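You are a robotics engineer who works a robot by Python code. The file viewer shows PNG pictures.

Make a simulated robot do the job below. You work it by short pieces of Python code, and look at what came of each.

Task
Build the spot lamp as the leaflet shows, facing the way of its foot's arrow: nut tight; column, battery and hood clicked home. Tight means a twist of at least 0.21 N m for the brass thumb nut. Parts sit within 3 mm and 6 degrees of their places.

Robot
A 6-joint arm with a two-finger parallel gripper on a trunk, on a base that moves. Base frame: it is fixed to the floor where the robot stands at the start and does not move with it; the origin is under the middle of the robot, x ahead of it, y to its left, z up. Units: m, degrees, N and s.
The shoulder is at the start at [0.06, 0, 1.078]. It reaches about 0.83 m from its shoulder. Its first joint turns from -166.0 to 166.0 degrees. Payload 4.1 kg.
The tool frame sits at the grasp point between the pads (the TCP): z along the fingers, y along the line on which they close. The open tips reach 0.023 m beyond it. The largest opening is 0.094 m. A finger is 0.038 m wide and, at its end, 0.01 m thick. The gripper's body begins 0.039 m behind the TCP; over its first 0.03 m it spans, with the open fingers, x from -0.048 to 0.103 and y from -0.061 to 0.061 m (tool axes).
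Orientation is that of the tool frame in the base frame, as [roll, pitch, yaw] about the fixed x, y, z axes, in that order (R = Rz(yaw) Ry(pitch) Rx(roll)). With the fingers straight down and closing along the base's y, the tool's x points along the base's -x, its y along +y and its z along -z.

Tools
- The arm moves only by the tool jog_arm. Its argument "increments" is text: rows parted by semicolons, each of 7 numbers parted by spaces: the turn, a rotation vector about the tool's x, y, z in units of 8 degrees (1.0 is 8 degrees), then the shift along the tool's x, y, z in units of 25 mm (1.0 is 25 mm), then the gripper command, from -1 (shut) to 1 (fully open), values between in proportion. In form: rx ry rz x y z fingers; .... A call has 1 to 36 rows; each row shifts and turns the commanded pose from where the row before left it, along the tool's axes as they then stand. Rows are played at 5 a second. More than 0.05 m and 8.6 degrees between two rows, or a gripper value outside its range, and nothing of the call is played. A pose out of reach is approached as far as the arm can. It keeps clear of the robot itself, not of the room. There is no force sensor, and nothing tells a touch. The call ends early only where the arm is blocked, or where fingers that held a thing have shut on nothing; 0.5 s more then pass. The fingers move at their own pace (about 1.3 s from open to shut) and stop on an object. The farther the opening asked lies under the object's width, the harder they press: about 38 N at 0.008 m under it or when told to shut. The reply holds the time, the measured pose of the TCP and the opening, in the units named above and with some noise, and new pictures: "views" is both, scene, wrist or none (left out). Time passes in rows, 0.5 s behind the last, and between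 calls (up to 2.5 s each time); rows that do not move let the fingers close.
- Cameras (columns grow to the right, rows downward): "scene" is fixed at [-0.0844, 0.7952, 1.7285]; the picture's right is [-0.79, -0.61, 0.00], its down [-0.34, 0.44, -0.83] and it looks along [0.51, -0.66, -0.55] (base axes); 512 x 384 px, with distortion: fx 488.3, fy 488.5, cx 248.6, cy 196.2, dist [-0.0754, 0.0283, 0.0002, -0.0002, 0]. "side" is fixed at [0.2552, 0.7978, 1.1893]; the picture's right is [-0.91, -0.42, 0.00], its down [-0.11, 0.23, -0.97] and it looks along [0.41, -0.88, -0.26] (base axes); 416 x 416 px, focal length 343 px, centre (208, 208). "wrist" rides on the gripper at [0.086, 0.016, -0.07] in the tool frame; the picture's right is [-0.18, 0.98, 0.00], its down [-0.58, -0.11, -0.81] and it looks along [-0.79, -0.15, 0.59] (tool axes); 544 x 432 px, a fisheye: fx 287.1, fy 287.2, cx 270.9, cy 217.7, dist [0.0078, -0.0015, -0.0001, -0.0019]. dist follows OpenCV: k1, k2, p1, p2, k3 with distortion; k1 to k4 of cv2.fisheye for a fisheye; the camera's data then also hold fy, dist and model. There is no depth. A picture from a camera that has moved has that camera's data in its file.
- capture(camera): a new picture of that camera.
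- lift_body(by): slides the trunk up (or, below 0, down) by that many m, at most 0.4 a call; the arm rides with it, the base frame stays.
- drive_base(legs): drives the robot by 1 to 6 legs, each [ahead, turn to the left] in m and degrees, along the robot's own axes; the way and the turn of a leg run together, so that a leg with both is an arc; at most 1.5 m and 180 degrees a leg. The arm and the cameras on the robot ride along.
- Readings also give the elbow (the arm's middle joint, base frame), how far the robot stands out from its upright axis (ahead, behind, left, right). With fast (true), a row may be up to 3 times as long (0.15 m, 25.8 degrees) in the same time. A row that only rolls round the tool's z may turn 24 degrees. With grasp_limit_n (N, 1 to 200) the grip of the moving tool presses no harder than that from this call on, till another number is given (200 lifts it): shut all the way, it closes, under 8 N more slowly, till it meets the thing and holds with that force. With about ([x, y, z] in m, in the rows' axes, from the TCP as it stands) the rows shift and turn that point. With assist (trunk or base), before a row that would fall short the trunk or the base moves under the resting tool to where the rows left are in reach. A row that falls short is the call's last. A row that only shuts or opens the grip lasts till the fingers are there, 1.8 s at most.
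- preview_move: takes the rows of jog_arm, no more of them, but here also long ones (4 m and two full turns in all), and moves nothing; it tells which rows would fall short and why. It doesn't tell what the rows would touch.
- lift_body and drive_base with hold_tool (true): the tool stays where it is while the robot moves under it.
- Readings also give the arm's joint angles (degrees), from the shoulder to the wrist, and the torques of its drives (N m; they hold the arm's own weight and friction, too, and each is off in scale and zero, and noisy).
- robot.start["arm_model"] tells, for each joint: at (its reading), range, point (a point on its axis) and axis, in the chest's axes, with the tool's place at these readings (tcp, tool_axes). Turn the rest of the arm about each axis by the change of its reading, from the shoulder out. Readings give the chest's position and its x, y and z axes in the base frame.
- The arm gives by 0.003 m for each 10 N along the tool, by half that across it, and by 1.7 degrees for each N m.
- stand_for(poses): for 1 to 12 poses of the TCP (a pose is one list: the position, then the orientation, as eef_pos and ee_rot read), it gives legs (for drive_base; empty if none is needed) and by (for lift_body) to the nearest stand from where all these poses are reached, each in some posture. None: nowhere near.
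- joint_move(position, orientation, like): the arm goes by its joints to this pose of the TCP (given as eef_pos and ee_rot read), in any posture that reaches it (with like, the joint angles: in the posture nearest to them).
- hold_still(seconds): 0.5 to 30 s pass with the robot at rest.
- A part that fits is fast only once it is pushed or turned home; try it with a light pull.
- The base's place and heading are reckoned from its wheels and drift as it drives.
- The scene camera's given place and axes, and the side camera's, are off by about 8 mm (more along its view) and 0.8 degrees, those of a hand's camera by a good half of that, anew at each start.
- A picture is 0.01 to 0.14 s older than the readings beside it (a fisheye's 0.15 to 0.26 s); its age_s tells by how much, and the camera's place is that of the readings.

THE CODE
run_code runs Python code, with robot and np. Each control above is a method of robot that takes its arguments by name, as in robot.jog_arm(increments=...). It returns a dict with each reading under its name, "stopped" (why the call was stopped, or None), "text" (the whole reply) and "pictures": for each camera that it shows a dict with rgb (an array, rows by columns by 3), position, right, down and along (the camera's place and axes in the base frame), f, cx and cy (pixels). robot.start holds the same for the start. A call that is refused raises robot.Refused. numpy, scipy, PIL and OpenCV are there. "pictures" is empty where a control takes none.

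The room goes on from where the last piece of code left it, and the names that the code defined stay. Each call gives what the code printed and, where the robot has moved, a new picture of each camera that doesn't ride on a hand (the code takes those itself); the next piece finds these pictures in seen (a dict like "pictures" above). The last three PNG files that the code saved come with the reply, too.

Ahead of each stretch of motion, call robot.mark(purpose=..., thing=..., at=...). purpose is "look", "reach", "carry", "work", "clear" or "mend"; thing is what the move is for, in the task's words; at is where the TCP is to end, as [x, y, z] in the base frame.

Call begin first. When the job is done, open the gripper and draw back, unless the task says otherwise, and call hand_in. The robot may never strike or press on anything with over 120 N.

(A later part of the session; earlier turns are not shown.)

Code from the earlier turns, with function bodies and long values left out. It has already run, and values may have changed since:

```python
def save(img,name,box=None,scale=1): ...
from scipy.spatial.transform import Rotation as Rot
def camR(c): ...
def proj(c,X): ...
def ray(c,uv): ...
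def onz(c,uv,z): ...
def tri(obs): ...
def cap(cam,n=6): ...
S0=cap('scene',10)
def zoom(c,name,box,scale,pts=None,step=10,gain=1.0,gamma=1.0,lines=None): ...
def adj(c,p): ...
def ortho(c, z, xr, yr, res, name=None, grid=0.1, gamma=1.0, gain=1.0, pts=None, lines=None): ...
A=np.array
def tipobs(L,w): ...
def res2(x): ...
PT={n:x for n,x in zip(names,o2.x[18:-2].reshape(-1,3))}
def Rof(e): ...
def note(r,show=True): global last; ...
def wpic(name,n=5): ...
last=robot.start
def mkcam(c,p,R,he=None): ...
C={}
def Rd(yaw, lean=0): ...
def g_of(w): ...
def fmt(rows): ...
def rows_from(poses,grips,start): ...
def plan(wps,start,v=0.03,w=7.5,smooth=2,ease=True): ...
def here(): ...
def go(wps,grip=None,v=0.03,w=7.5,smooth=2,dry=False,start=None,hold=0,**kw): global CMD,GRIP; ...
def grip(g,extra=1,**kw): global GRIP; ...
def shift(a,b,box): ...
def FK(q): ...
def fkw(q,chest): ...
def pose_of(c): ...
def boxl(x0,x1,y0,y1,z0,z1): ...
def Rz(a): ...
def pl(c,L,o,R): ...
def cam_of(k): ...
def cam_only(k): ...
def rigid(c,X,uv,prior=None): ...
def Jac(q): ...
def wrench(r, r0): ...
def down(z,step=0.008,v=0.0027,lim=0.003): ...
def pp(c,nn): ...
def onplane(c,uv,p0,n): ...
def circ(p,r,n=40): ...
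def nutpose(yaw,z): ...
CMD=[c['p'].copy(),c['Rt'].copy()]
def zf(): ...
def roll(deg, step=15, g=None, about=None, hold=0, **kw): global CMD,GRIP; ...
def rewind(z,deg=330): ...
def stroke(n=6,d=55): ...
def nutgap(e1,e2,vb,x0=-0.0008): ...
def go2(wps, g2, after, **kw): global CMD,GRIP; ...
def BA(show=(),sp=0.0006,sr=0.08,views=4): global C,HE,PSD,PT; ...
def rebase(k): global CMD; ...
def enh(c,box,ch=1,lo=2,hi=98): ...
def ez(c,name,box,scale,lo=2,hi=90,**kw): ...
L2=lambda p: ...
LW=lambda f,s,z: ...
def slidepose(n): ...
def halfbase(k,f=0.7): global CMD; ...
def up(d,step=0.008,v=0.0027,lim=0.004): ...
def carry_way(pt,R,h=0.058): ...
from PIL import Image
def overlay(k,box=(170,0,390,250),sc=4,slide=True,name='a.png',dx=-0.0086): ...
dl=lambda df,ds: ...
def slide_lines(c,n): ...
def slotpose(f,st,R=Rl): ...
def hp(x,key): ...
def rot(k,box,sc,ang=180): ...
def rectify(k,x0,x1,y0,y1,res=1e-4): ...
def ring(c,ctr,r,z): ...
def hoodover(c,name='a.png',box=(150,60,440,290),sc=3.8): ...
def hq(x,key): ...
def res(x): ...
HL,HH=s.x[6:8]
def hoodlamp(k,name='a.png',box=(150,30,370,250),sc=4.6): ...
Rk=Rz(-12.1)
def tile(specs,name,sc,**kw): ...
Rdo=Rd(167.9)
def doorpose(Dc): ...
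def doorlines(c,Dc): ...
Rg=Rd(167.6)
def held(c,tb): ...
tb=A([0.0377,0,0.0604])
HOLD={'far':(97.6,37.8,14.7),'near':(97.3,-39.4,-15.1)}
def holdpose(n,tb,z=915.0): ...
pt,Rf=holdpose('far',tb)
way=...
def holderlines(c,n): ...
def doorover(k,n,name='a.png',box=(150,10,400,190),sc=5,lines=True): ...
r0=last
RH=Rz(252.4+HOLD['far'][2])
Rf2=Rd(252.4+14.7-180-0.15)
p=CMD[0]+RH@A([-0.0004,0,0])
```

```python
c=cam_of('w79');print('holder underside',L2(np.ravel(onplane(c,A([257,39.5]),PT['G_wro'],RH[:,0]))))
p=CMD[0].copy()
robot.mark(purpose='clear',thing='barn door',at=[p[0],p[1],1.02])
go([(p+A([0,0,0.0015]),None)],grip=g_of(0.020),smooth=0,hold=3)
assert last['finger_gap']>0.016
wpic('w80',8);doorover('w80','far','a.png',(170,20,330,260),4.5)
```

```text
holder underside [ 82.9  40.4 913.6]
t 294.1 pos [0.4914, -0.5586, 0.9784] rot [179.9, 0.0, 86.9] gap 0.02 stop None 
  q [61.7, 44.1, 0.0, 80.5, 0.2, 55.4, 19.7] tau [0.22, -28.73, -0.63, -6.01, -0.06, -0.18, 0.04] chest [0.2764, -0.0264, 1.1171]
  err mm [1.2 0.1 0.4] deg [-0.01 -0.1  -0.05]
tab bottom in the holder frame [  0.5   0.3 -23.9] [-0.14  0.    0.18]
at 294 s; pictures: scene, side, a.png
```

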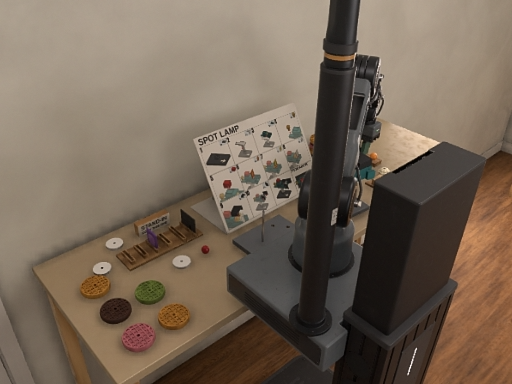

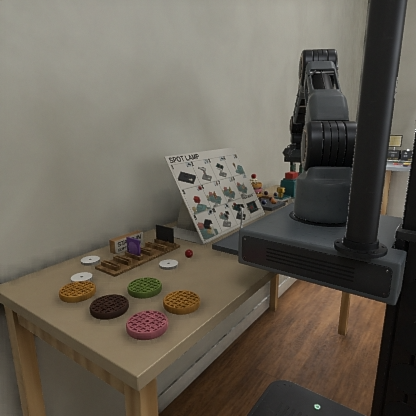

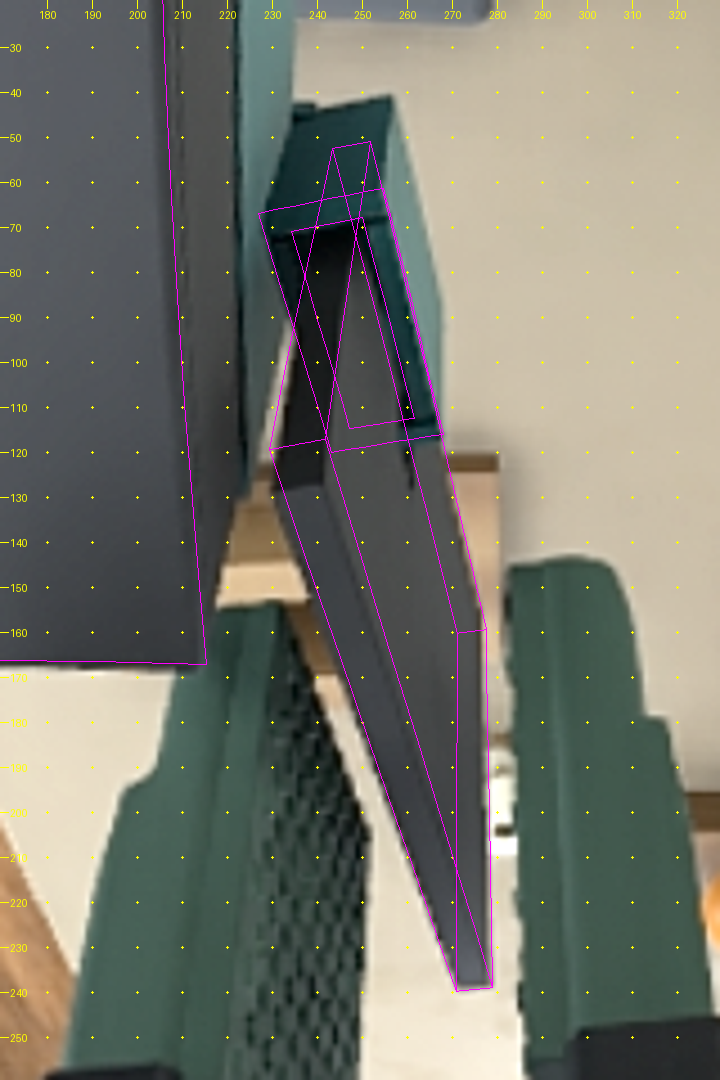

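```python
D2=A([0.7882,-0.0511,0.8655])+Rk@A([0,0.0004,0])
pd=doorpose(D2);p=CMD[0].copy();pg=pd+Rk@A([0.0003,-0.0025,0.0005])
robot.mark(purpose='reach',thing='barn door',at=pd.tolist())
way=[(p+A([0,0,0.03]),None,0.012),(p+A([0.01,0.01,0.075]),None),((0.60,-0.27,1.06),Rd(122)),((0.70,-0.05,1.03),Rd(162)),(pg+A([-0.005,0.005,0.085]),Rg),(pg+A([0,0,0.033]),Rg,0.017)]
go(way,v=0.035,hold=2)
c=wpic('w81',8);c=cam_of('w81')
zoom(c,'a.png',(100,0,400,260),3.8,lines=doorlines(c,D2),step=20,gain=1.6,gamma=.8)
print(Rk.T@(c['p']-pd)*1e3,np.degrees(Rot.from_matrix(Rdo.T@c['Rt']).as_rotvec()))
```

```text
t 300.3 pos [0.7993, -0.0537, 0.8991] rot [179.9, 0.1, 167.9] gap 0.02 stop None 
  q [-9.9, 41.6, 0.0, 102.1, 0.0, 36.2, 10.3] tau [0.11, -24.84, -0.54, -4.71, -0.03, -0.16, 0.04] chest [0.2765, -0.0262, 1.1171]
  err mm [ 0.   1.9 -2.9] deg [ 0.08 -0.12  0.3 ]
[-0.8726  0.4566 31.3641] [-0.0745 -0.1103  0.0113]
at 300 s; pictures: scene, side, a.png
```

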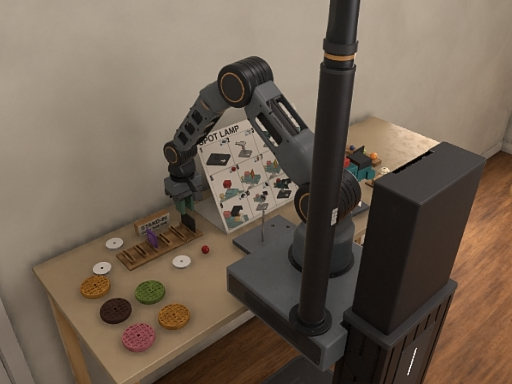

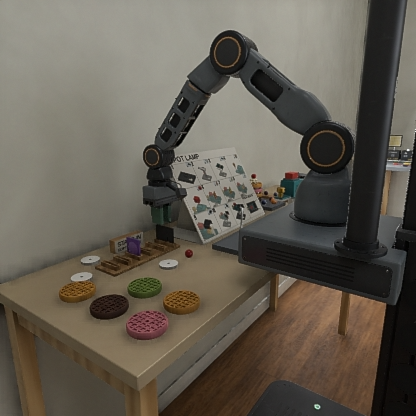

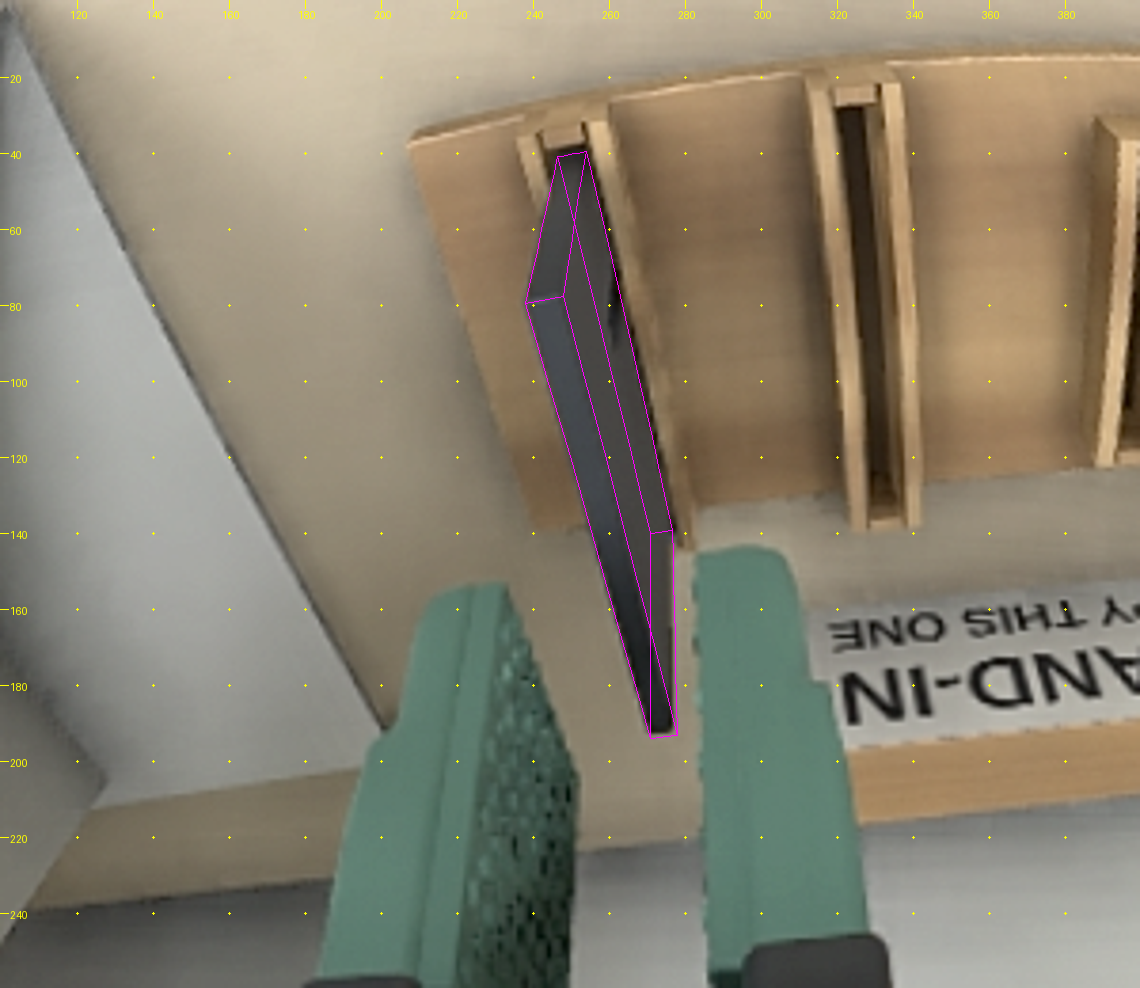

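```python
go([(pg+Rk@A([0.0007,0,0.0005]),Rg)],v=0.009,hold=1)
wpic('w82',5)
grip(-1,1)
c=wpic('w83',8);c=cam_of('w83')
print(Rk.T@(c['p']-pd)*1e3,np.degrees(Rot.from_matrix(Rdo.T@c['Rt']).as_rotvec()))
tb1=tb.copy()
tb=c['Rt'].T@(D2+Rk@A([-0.0355+0.010,0,-0.057])-c['p']);print(tb);tb[1]=0
zoom(c,'a.png',(190,30,330,200),6,lines=held(c,tb),step=10,gain=1.6,gamma=.8)
```

```text
t 301.9 pos [0.8006, -0.0531, 0.8685] rot [179.9, 0.1, 167.9] gap 0.02 stop None 
  q [-9.9, 46.2, 0.0, 100.7, 0.0, 33.1, 10.4] tau [-0.03, -25.31, -0.59, -4.76, 0.0, -0.15, 0.05] chest [0.2764, -0.0262, 1.1171]
  err mm [ 0.6  2.7 -1. ] deg [ 0.08 -0.12  0.3 ]
t 302.8 pos [0.8007, -0.0531, 0.8684] rot [179.9, 0.1, 167.9] gap 0.0031 stop None 
  q [-10.0, 46.2, 0.0, 100.7, 0.0, 33.1, 10.4] tau [0.19, -26.07, -0.55, -4.62, -0.02, -0.13, 0.02] chest [0.2764, -0.0262, 1.1171]
[ 0.3608  0.7923 -0.3934] [-0.0898 -0.0911 -0.0017]
[ 0.0375 -0.0009  0.0595]
at 303 s; pictures: scene, side, a.png
```

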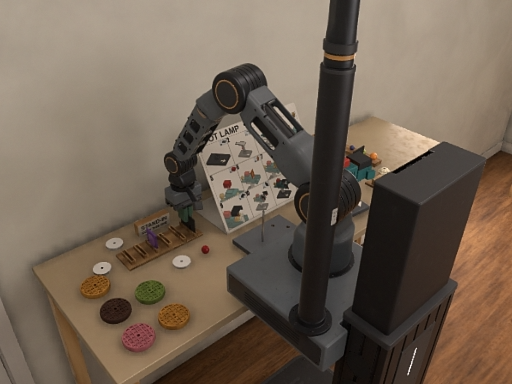

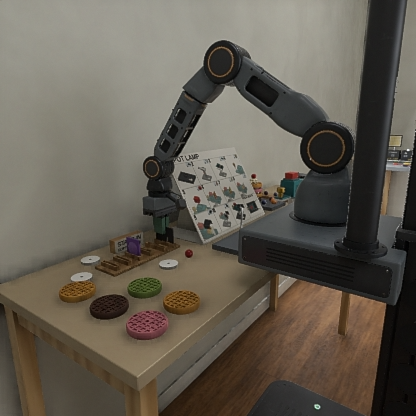

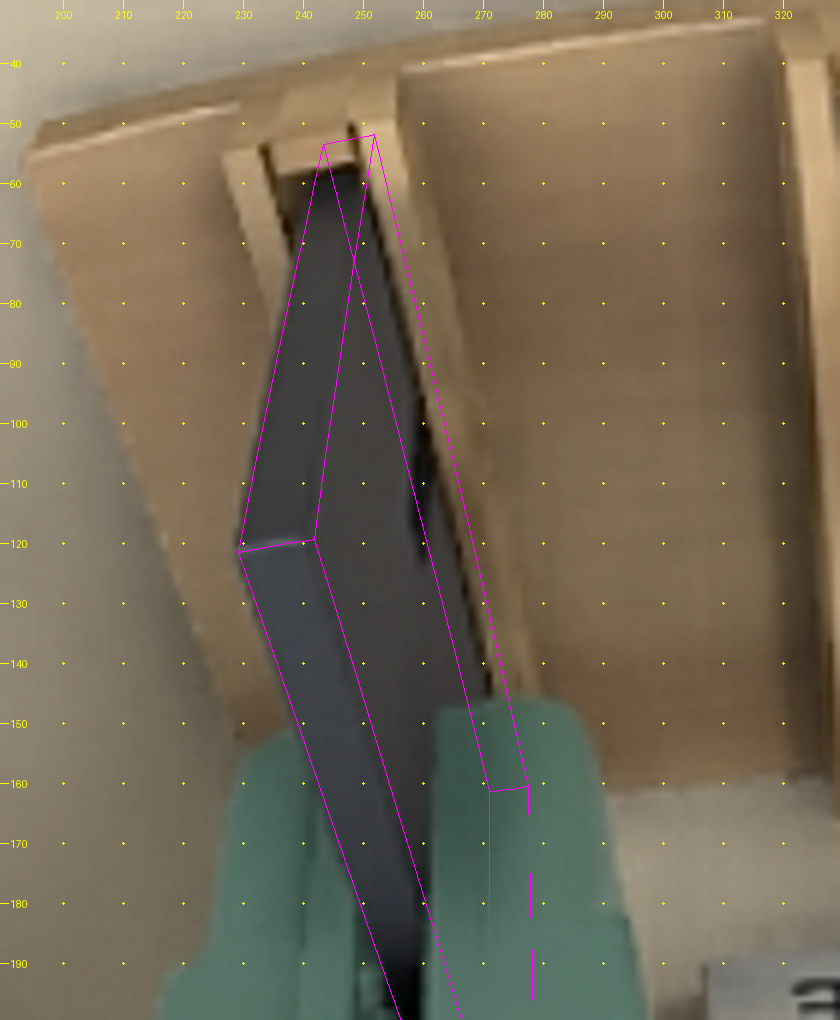

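```python
tb=A([0.0377,-0.0003,0.0600])
pt,Rn=holdpose('near',tb,918.2);print(pt);pc=pt+A([-0.0008,-0.0015,0])
p=CMD[0]
way=[(p+A([0,0,0.014]),None,0.003),(p+A([-0.003,0.003,0.085]),None,0.02),((0.69,-0.06,1.05),Rd(160)),((0.60,-0.28,1.095),Rd(115)),((0.49,-0.46,1.095),Rd(78)),(pc+A([0.01,0.0,0.095]),Rn),(pc+A([0,0,0.072]),Rn,0.015),(pc+A([0,0,0.030]),Rn,0.01)]
go(way,v=0.038,dry=True)
robot.mark(purpose='carry',thing='barn door',at=pt.tolist())
go(way,v=0.038,hold=2)
wpic('w84',12);doorover('w84','near',box=(180,0,430,180));doorover('w84','near','b.png',(215,25,285,105),12);doorover('w84','near','c.png',(215,25,285,105),12,False)
```

```text
[ 0.3995 -0.528   0.9782]
35 every row is in reach
t 310.2 pos [0.3998, -0.5269, 1.0073] rot [179.7, 0.1, 57.5] gap 0.0031 stop None 
  q [70.9, 33.2, 0.0, 94.1, 0.1, 52.4, 39.7] tau [0.04, -24.43, -0.54, -6.29, -0.03, -0.06, 0.04] chest [0.2764, -0.0264, 1.1171]
t 310.5 pos [0.3998, -0.5268, 1.0073] rot [179.7, 0.1, 57.5] gap 0.0031 stop None 
  q [70.9, 33.2, 0.0, 94.1, 0.1, 52.4, 39.7] tau [0.28, -25.22, -0.59, -6.11, 0.0, -0.13, 0.02] chest [0.2764, -0.0264, 1.1171]
  err mm [ 1.1  2.7 -0.9] deg [-0.25 -0.2   0.2 ]
tab bottom in the holder frame [-0.6  0.7  5.4] [-0.35 -0.19 -0.23]
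tab bottom in the holder frame [-0.6  0.7  5.4] [-0.35 -0.19 -0.23]
tab bottom in the holder frame [-0.6  0.7  5.4] [-0.35 -0.19 -0.23]
at 311 s; pictures: scene, side, a.png, b.png, c.png
```

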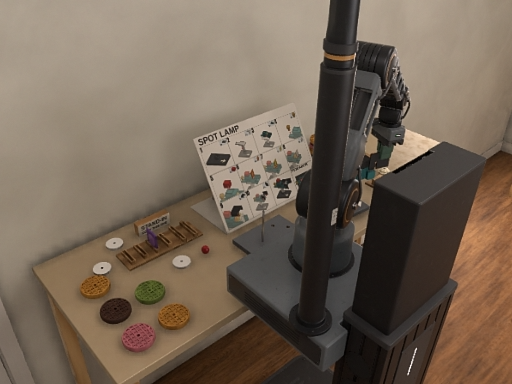

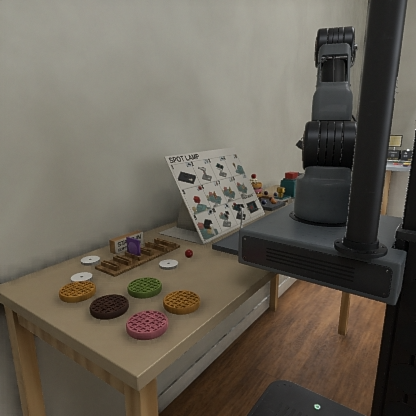

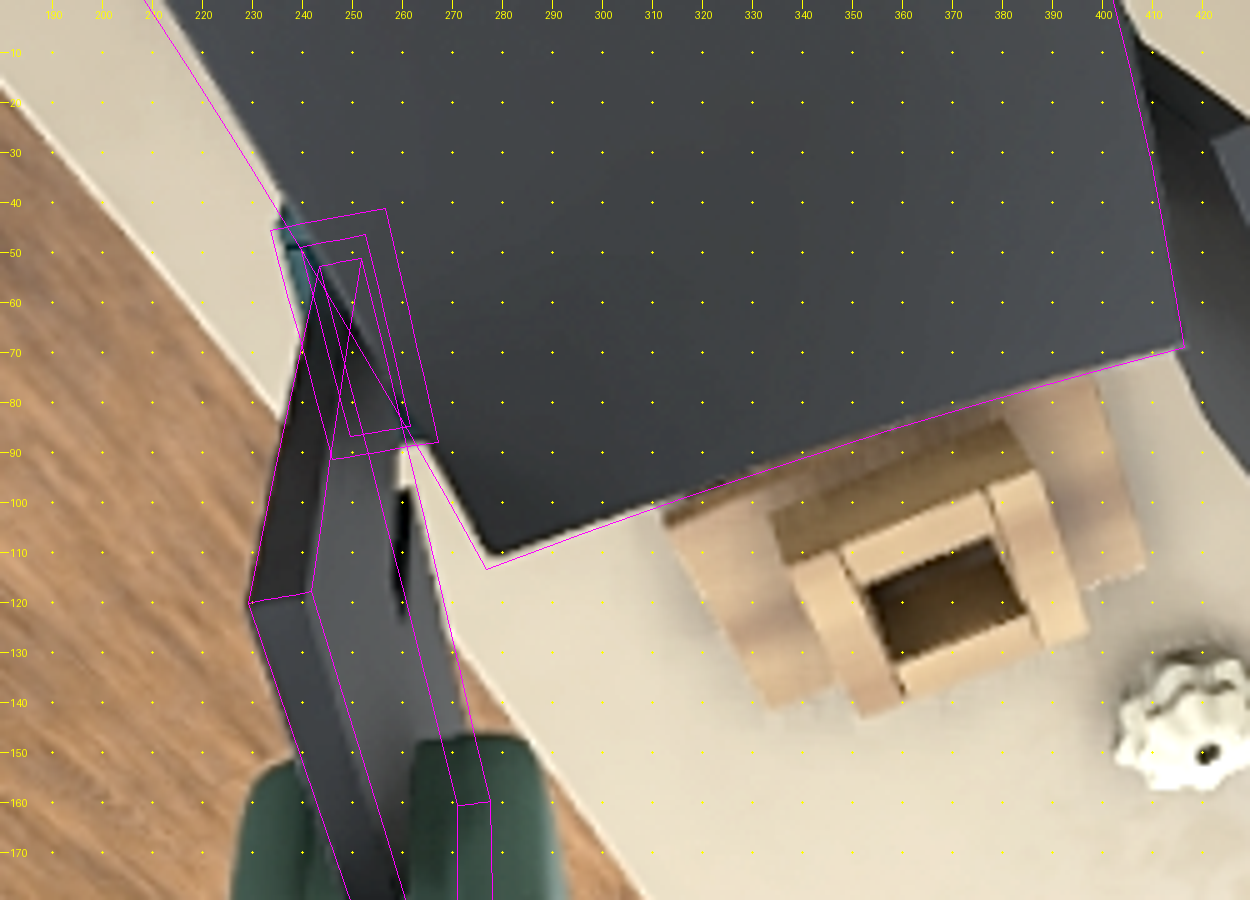

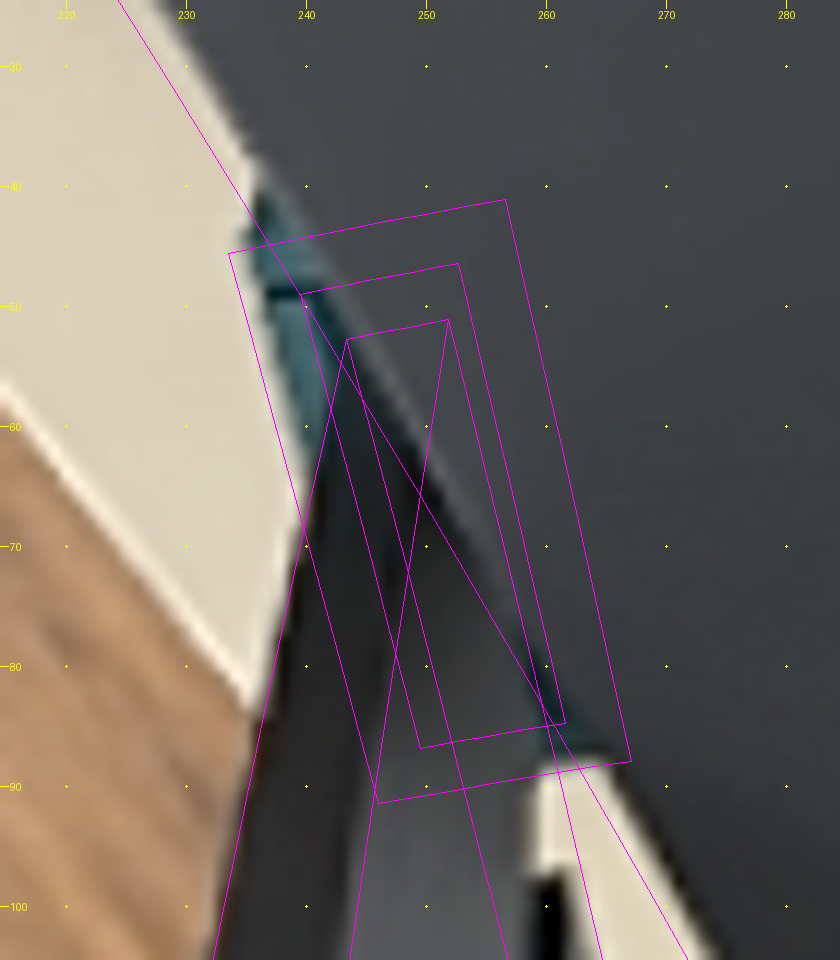

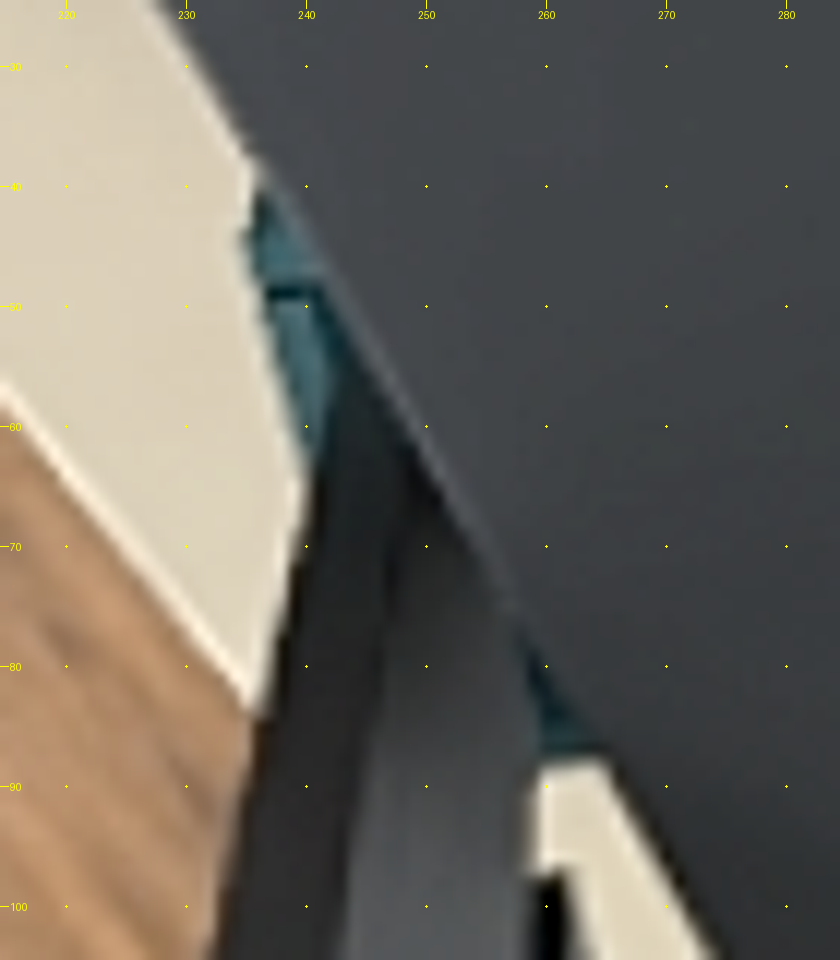

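```python
r0=last;p=CMD[0].copy()
go([(A([p[0],p[1],0.997]),None)],v=0.0023,smooth=0);print(wrench(last,r0),zf())
if last['eef_pos'][2]-CMD[0][2]<0.002:
    go([(A([p[0],p[1],0.982]),None,0.0032),(A([p[0],p[1],0.9765]),None,0.002)],smooth=0);print(wrench(last,r0),zf())
wpic('w85',10);doorover('w85','near','b.png',(180,20,330,200),6)
```

```text
t 311.7 pos [0.3995, -0.5279, 0.9975] rot [179.7, 0.2, 57.5] gap 0.0031 stop None 
  q [70.8, 34.2, 0.0, 94.4, 0.1, 51.1, 39.8] tau [0.57, -24.17, -0.64, -6.33, 0.15, -0.12, -0.01] chest [0.2764, -0.0263, 1.1171]
  err mm [0.8 1.6 0.5] deg [-0.33 -0.14  0.2 ]
[-0.14 -3.95 -1.67  0.74 -0.24  0.03] [ 0.3999 -0.5264  0.9962]
t 313.5 pos [0.3991, -0.5281, 0.9776] rot [179.6, 0.1, 57.5] gap 0.0031 stop None 
  q [71.0, 36.3, 0.0, 94.5, 0.4, 49.0, 39.4] tau [-0.26, -19.74, -0.61, -4.54, 0.1, -0.27, 0.0] chest [0.2762, -0.0259, 1.1173]
  err mm [0.4 1.4 1.1] deg [-0.3  -0.28  0.2 ]
[  1.92  -6.67 -10.89   1.06   0.16   0.03] [ 0.3989 -0.5272  0.9779]
tab bottom in the holder frame [  0.5   0.7 -23.7] [-0.42 -0.04 -0.21]
at 314 s; pictures: scene, side, b.png
```

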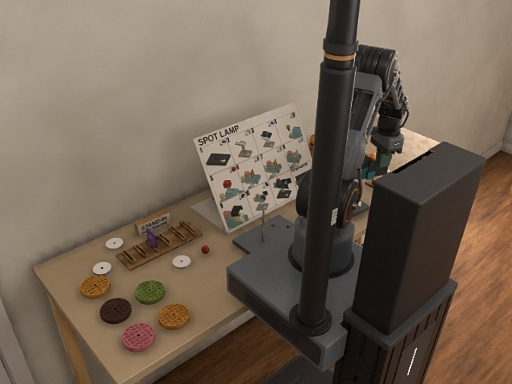

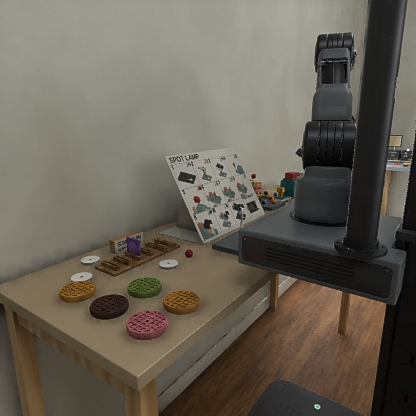

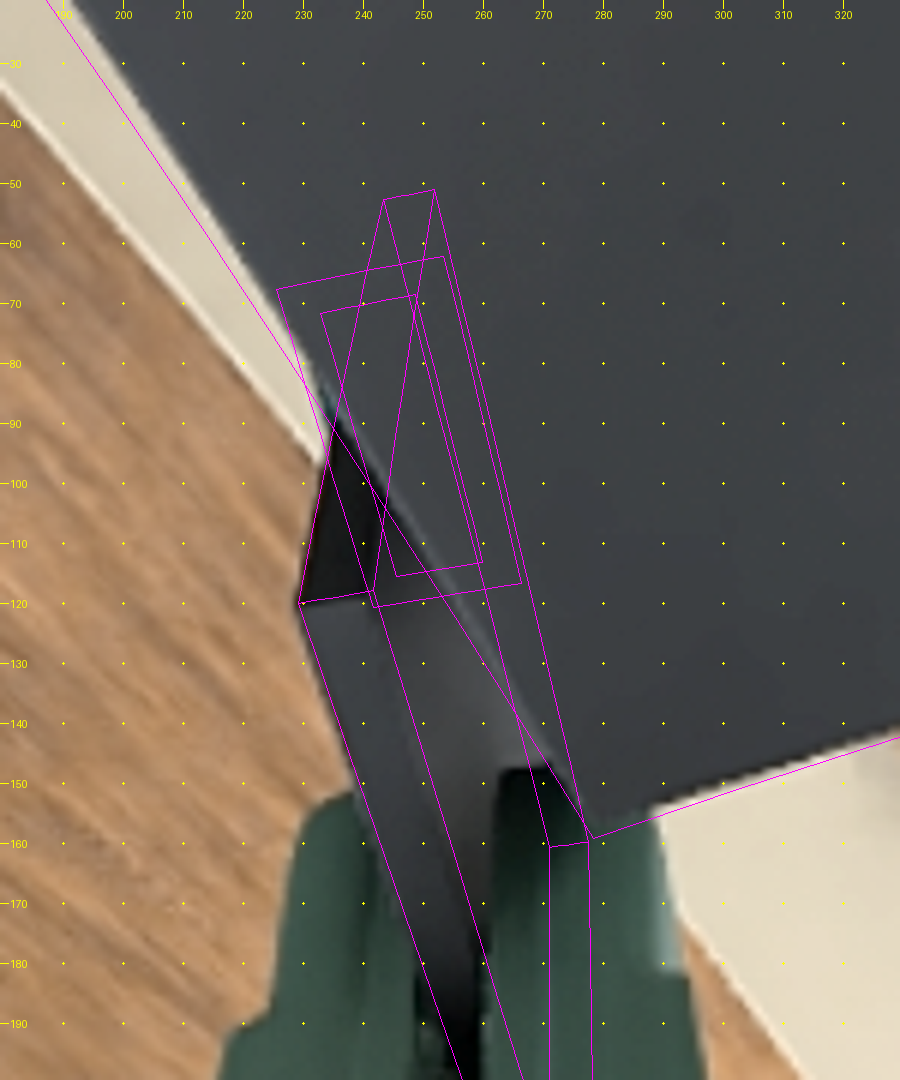

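```python
p=CMD[0].copy();pe=A([0.50,-0.31,1.15])
robot.mark(purpose='clear',thing='barn door',at=pe.tolist())
go([(p+A([0,0,0.0015]),None)],grip=g_of(0.020),smooth=0,hold=3)
assert last['finger_gap']>0.016
wpic('w86',8);doorover('w86','near','a.png',(170,20,330,260),4)
way=[(p+A([0,0,0.035]),None,0.012),(p+A([0.005,0.01,0.10]),None),(pe,None)]
go(way,v=0.03,dry=True)
go2(way,1,7,v=0.03,hold=2)
c=wpic('w87',10)
Image.fromarray(c['rgb']).resize((1360,1080),Image.LANCZOS).save('b.png')
```

```text
t 314.4 pos [0.3998, -0.5295, 0.9773] rot [179.6, 0.0, 57.5] gap 0.0202 stop None 
  q [71.1, 36.4, 0.0, 94.5, 0.5, 48.9, 39.3] tau [0.11, -26.01, -0.6, -5.62, -0.09, -0.21, 0.06] chest [0.2764, -0.0263, 1.1171]
  err mm [ 1.1  0.  -0.7] deg [-0.22 -0.34  0.2 ]
tab bottom in the holder frame [  0.4   0.9 -24.8] [-0.47  0.02 -0.23]
16 every row is in reach
t 318.1 pos [0.4976, -0.3081, 1.1499] rot [179.6, 0.0, 57.1] gap 0.0935 stop None 
  q [47.2, -8.3, 0.0, 122.3, 0.2, 65.5, 63.8] tau [0.77, -10.22, -0.6, -6.68, 0.09, -0.09, -0.03] chest [0.2763, -0.0263, 1.1171]
  err mm [-2.4  1.9 -0.1]
at 318 s; pictures: scene, side, a.png, b.png
```

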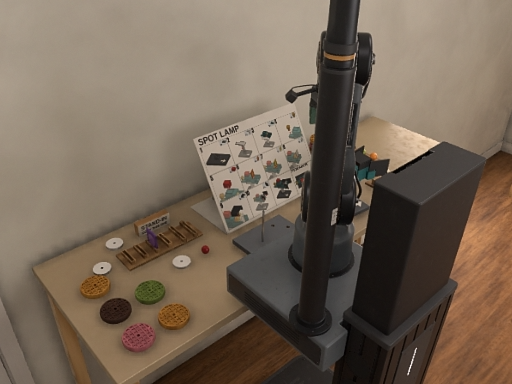

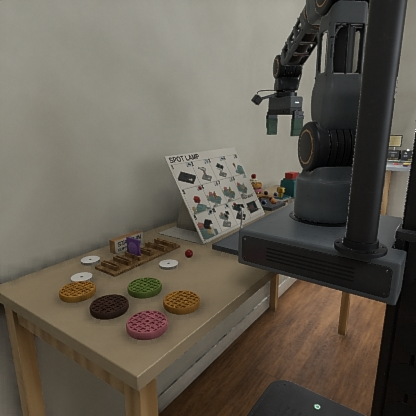

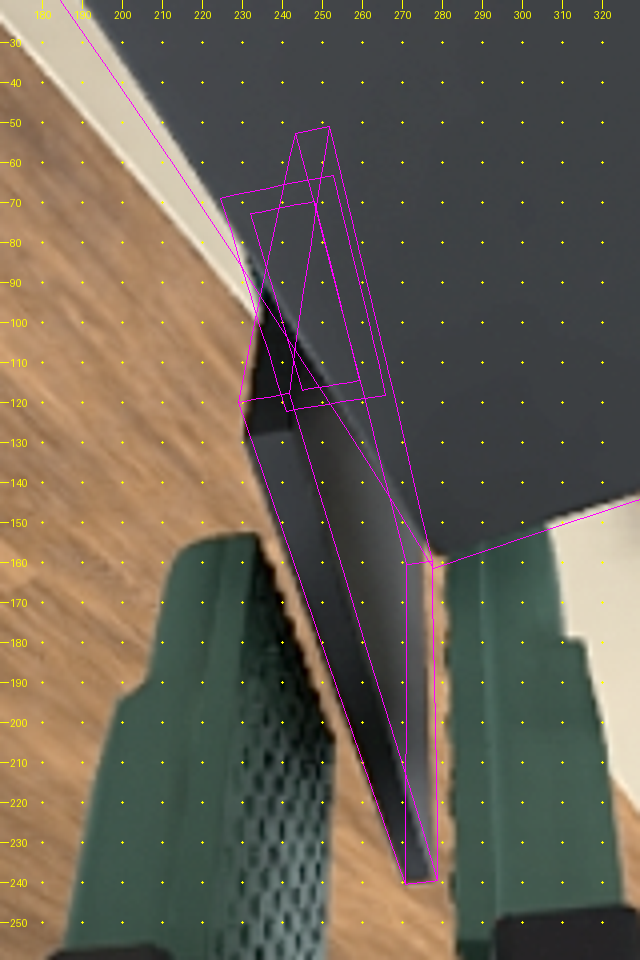

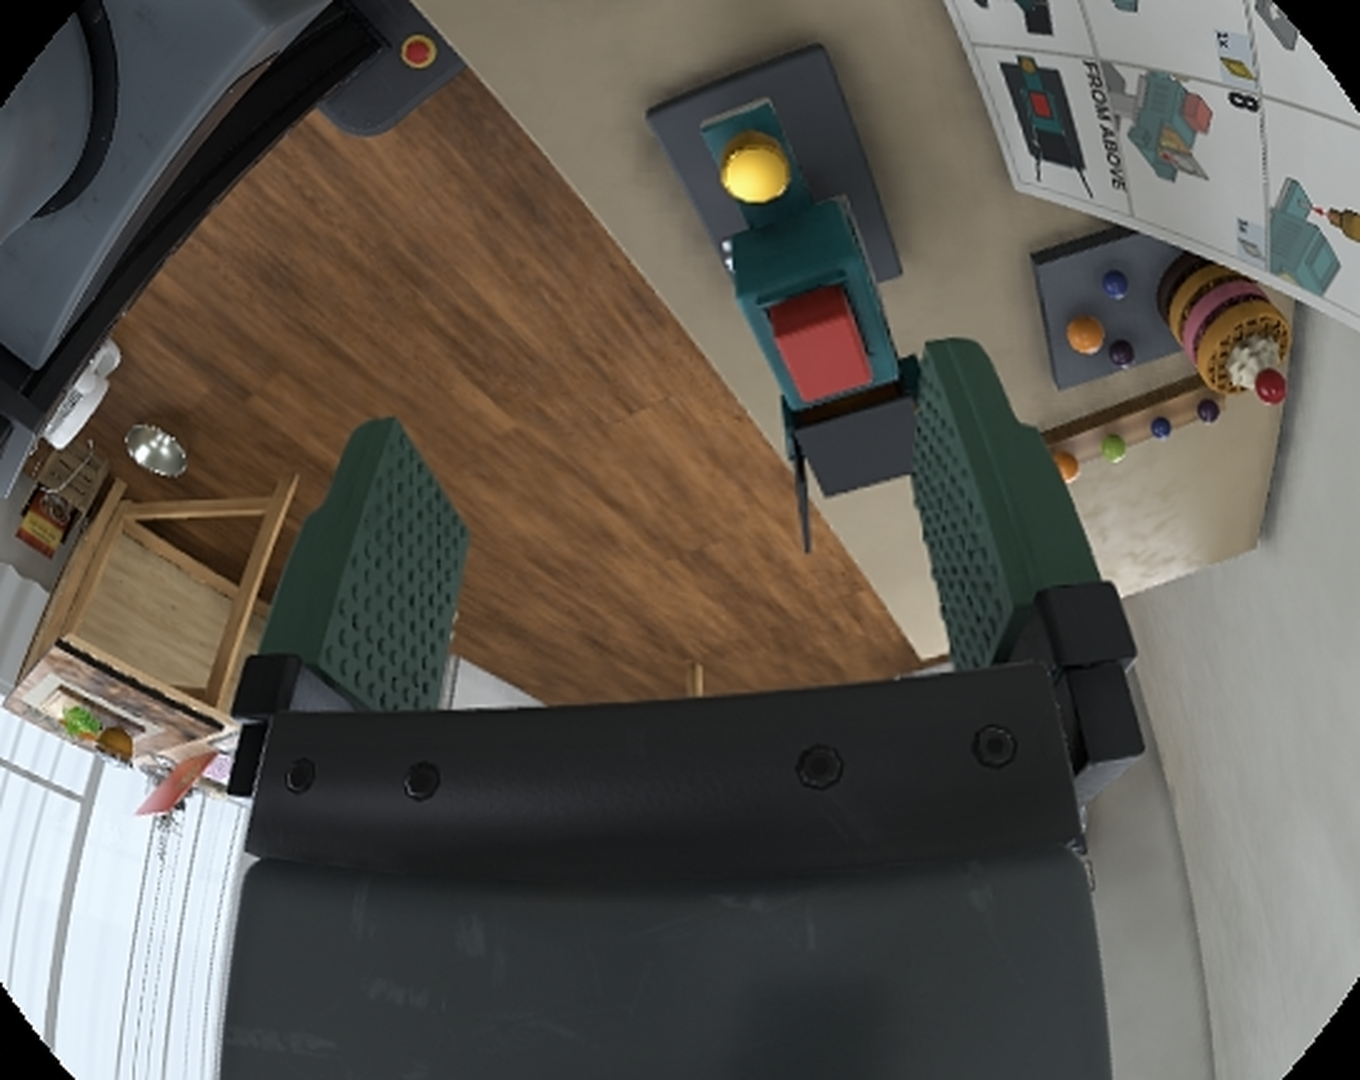

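```python
S=cap('scene',10)
cs_=dict(C['S']);cs_['rgb']=S['rgb']
def dl_(c):
    L=[]
    for n in HOLD:
        f,s,a=HOLD[n];L+=pl(c,boxl(-.010,.0605,0,0,0,.057),LW(f,s,918.2),Rz(252.4+a))
    return L
zoom(cs_,'a.png',(335,130,410,205),12,lines=dl_(cs_),gain=1.4,step=20)
c=cam_of('w87');zoom(c,'b.png',(260,30,400,240),5,lines=dl_(c)+pl(c,boxl(-HL/2,HL/2,-.0295,.0295,0,0),LW(78.6,-0.8,978.4),Rz(252.4)),gain=1.4,step=20)
im=Image.new('RGB',(1024,1536));im.paste(Image.fromarray(S0['rgb']).resize((1024,768),Image.LANCZOS),(0,0));im.paste(Image.fromarray(S['rgb']).resize((1024,768),Image.LANCZOS),(0,768));im.save('c.png')
```

```text
at 318 s; pictures: a.png, b.png, c.png
```

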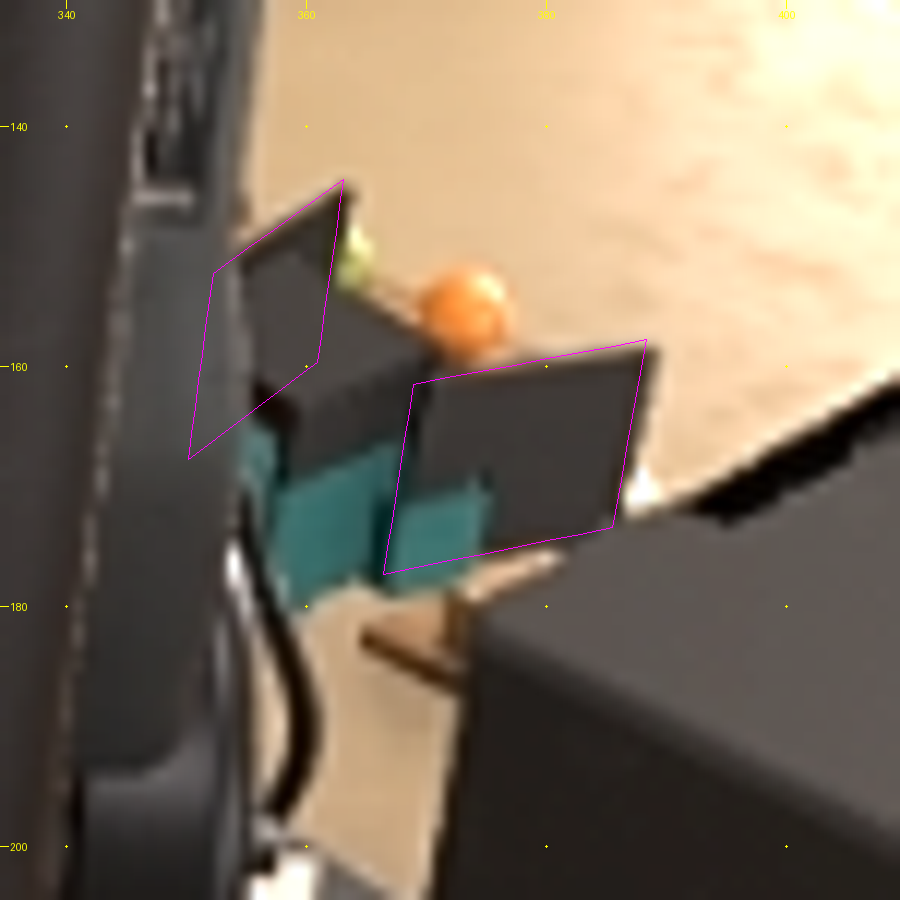

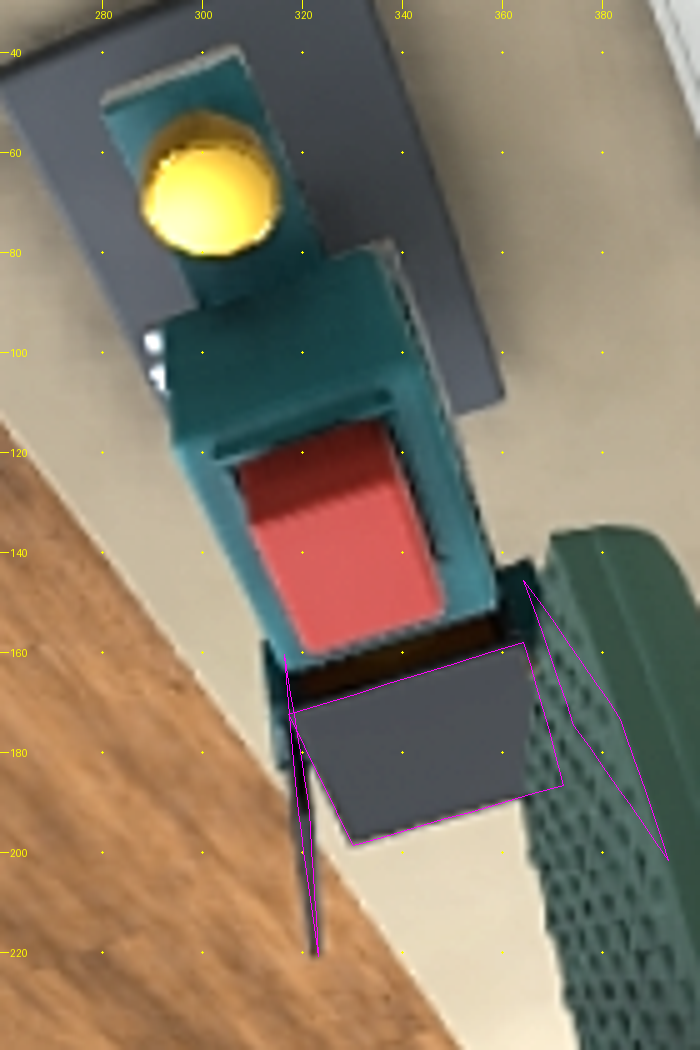

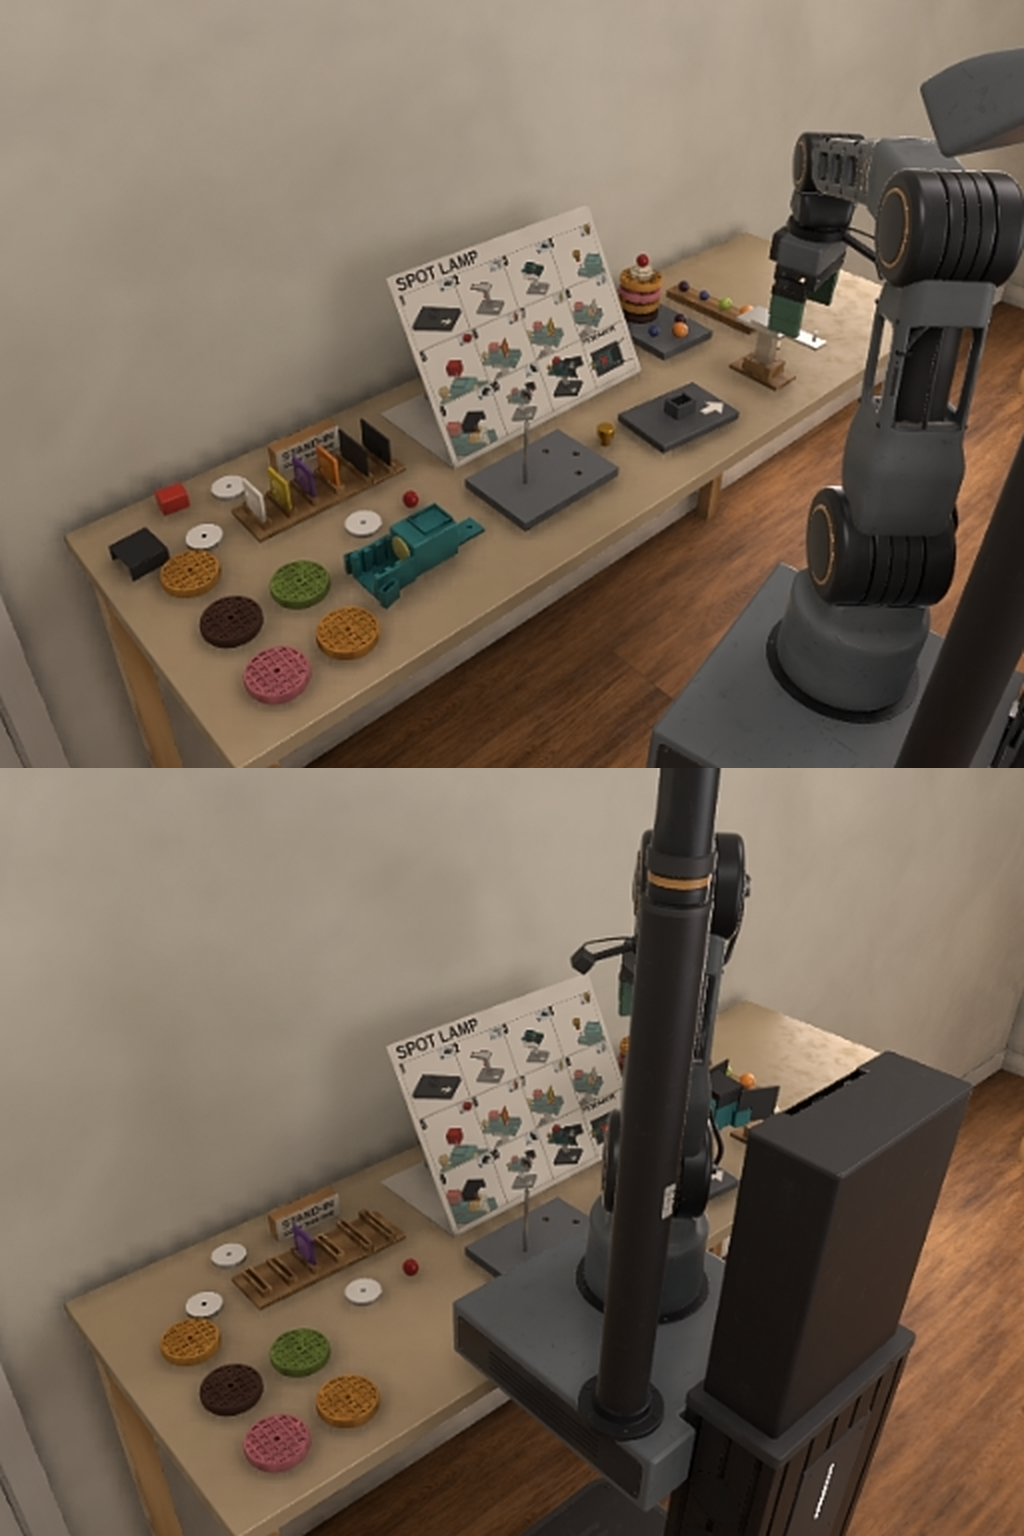

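Request:
hand_in()

```text
Handed in.
```

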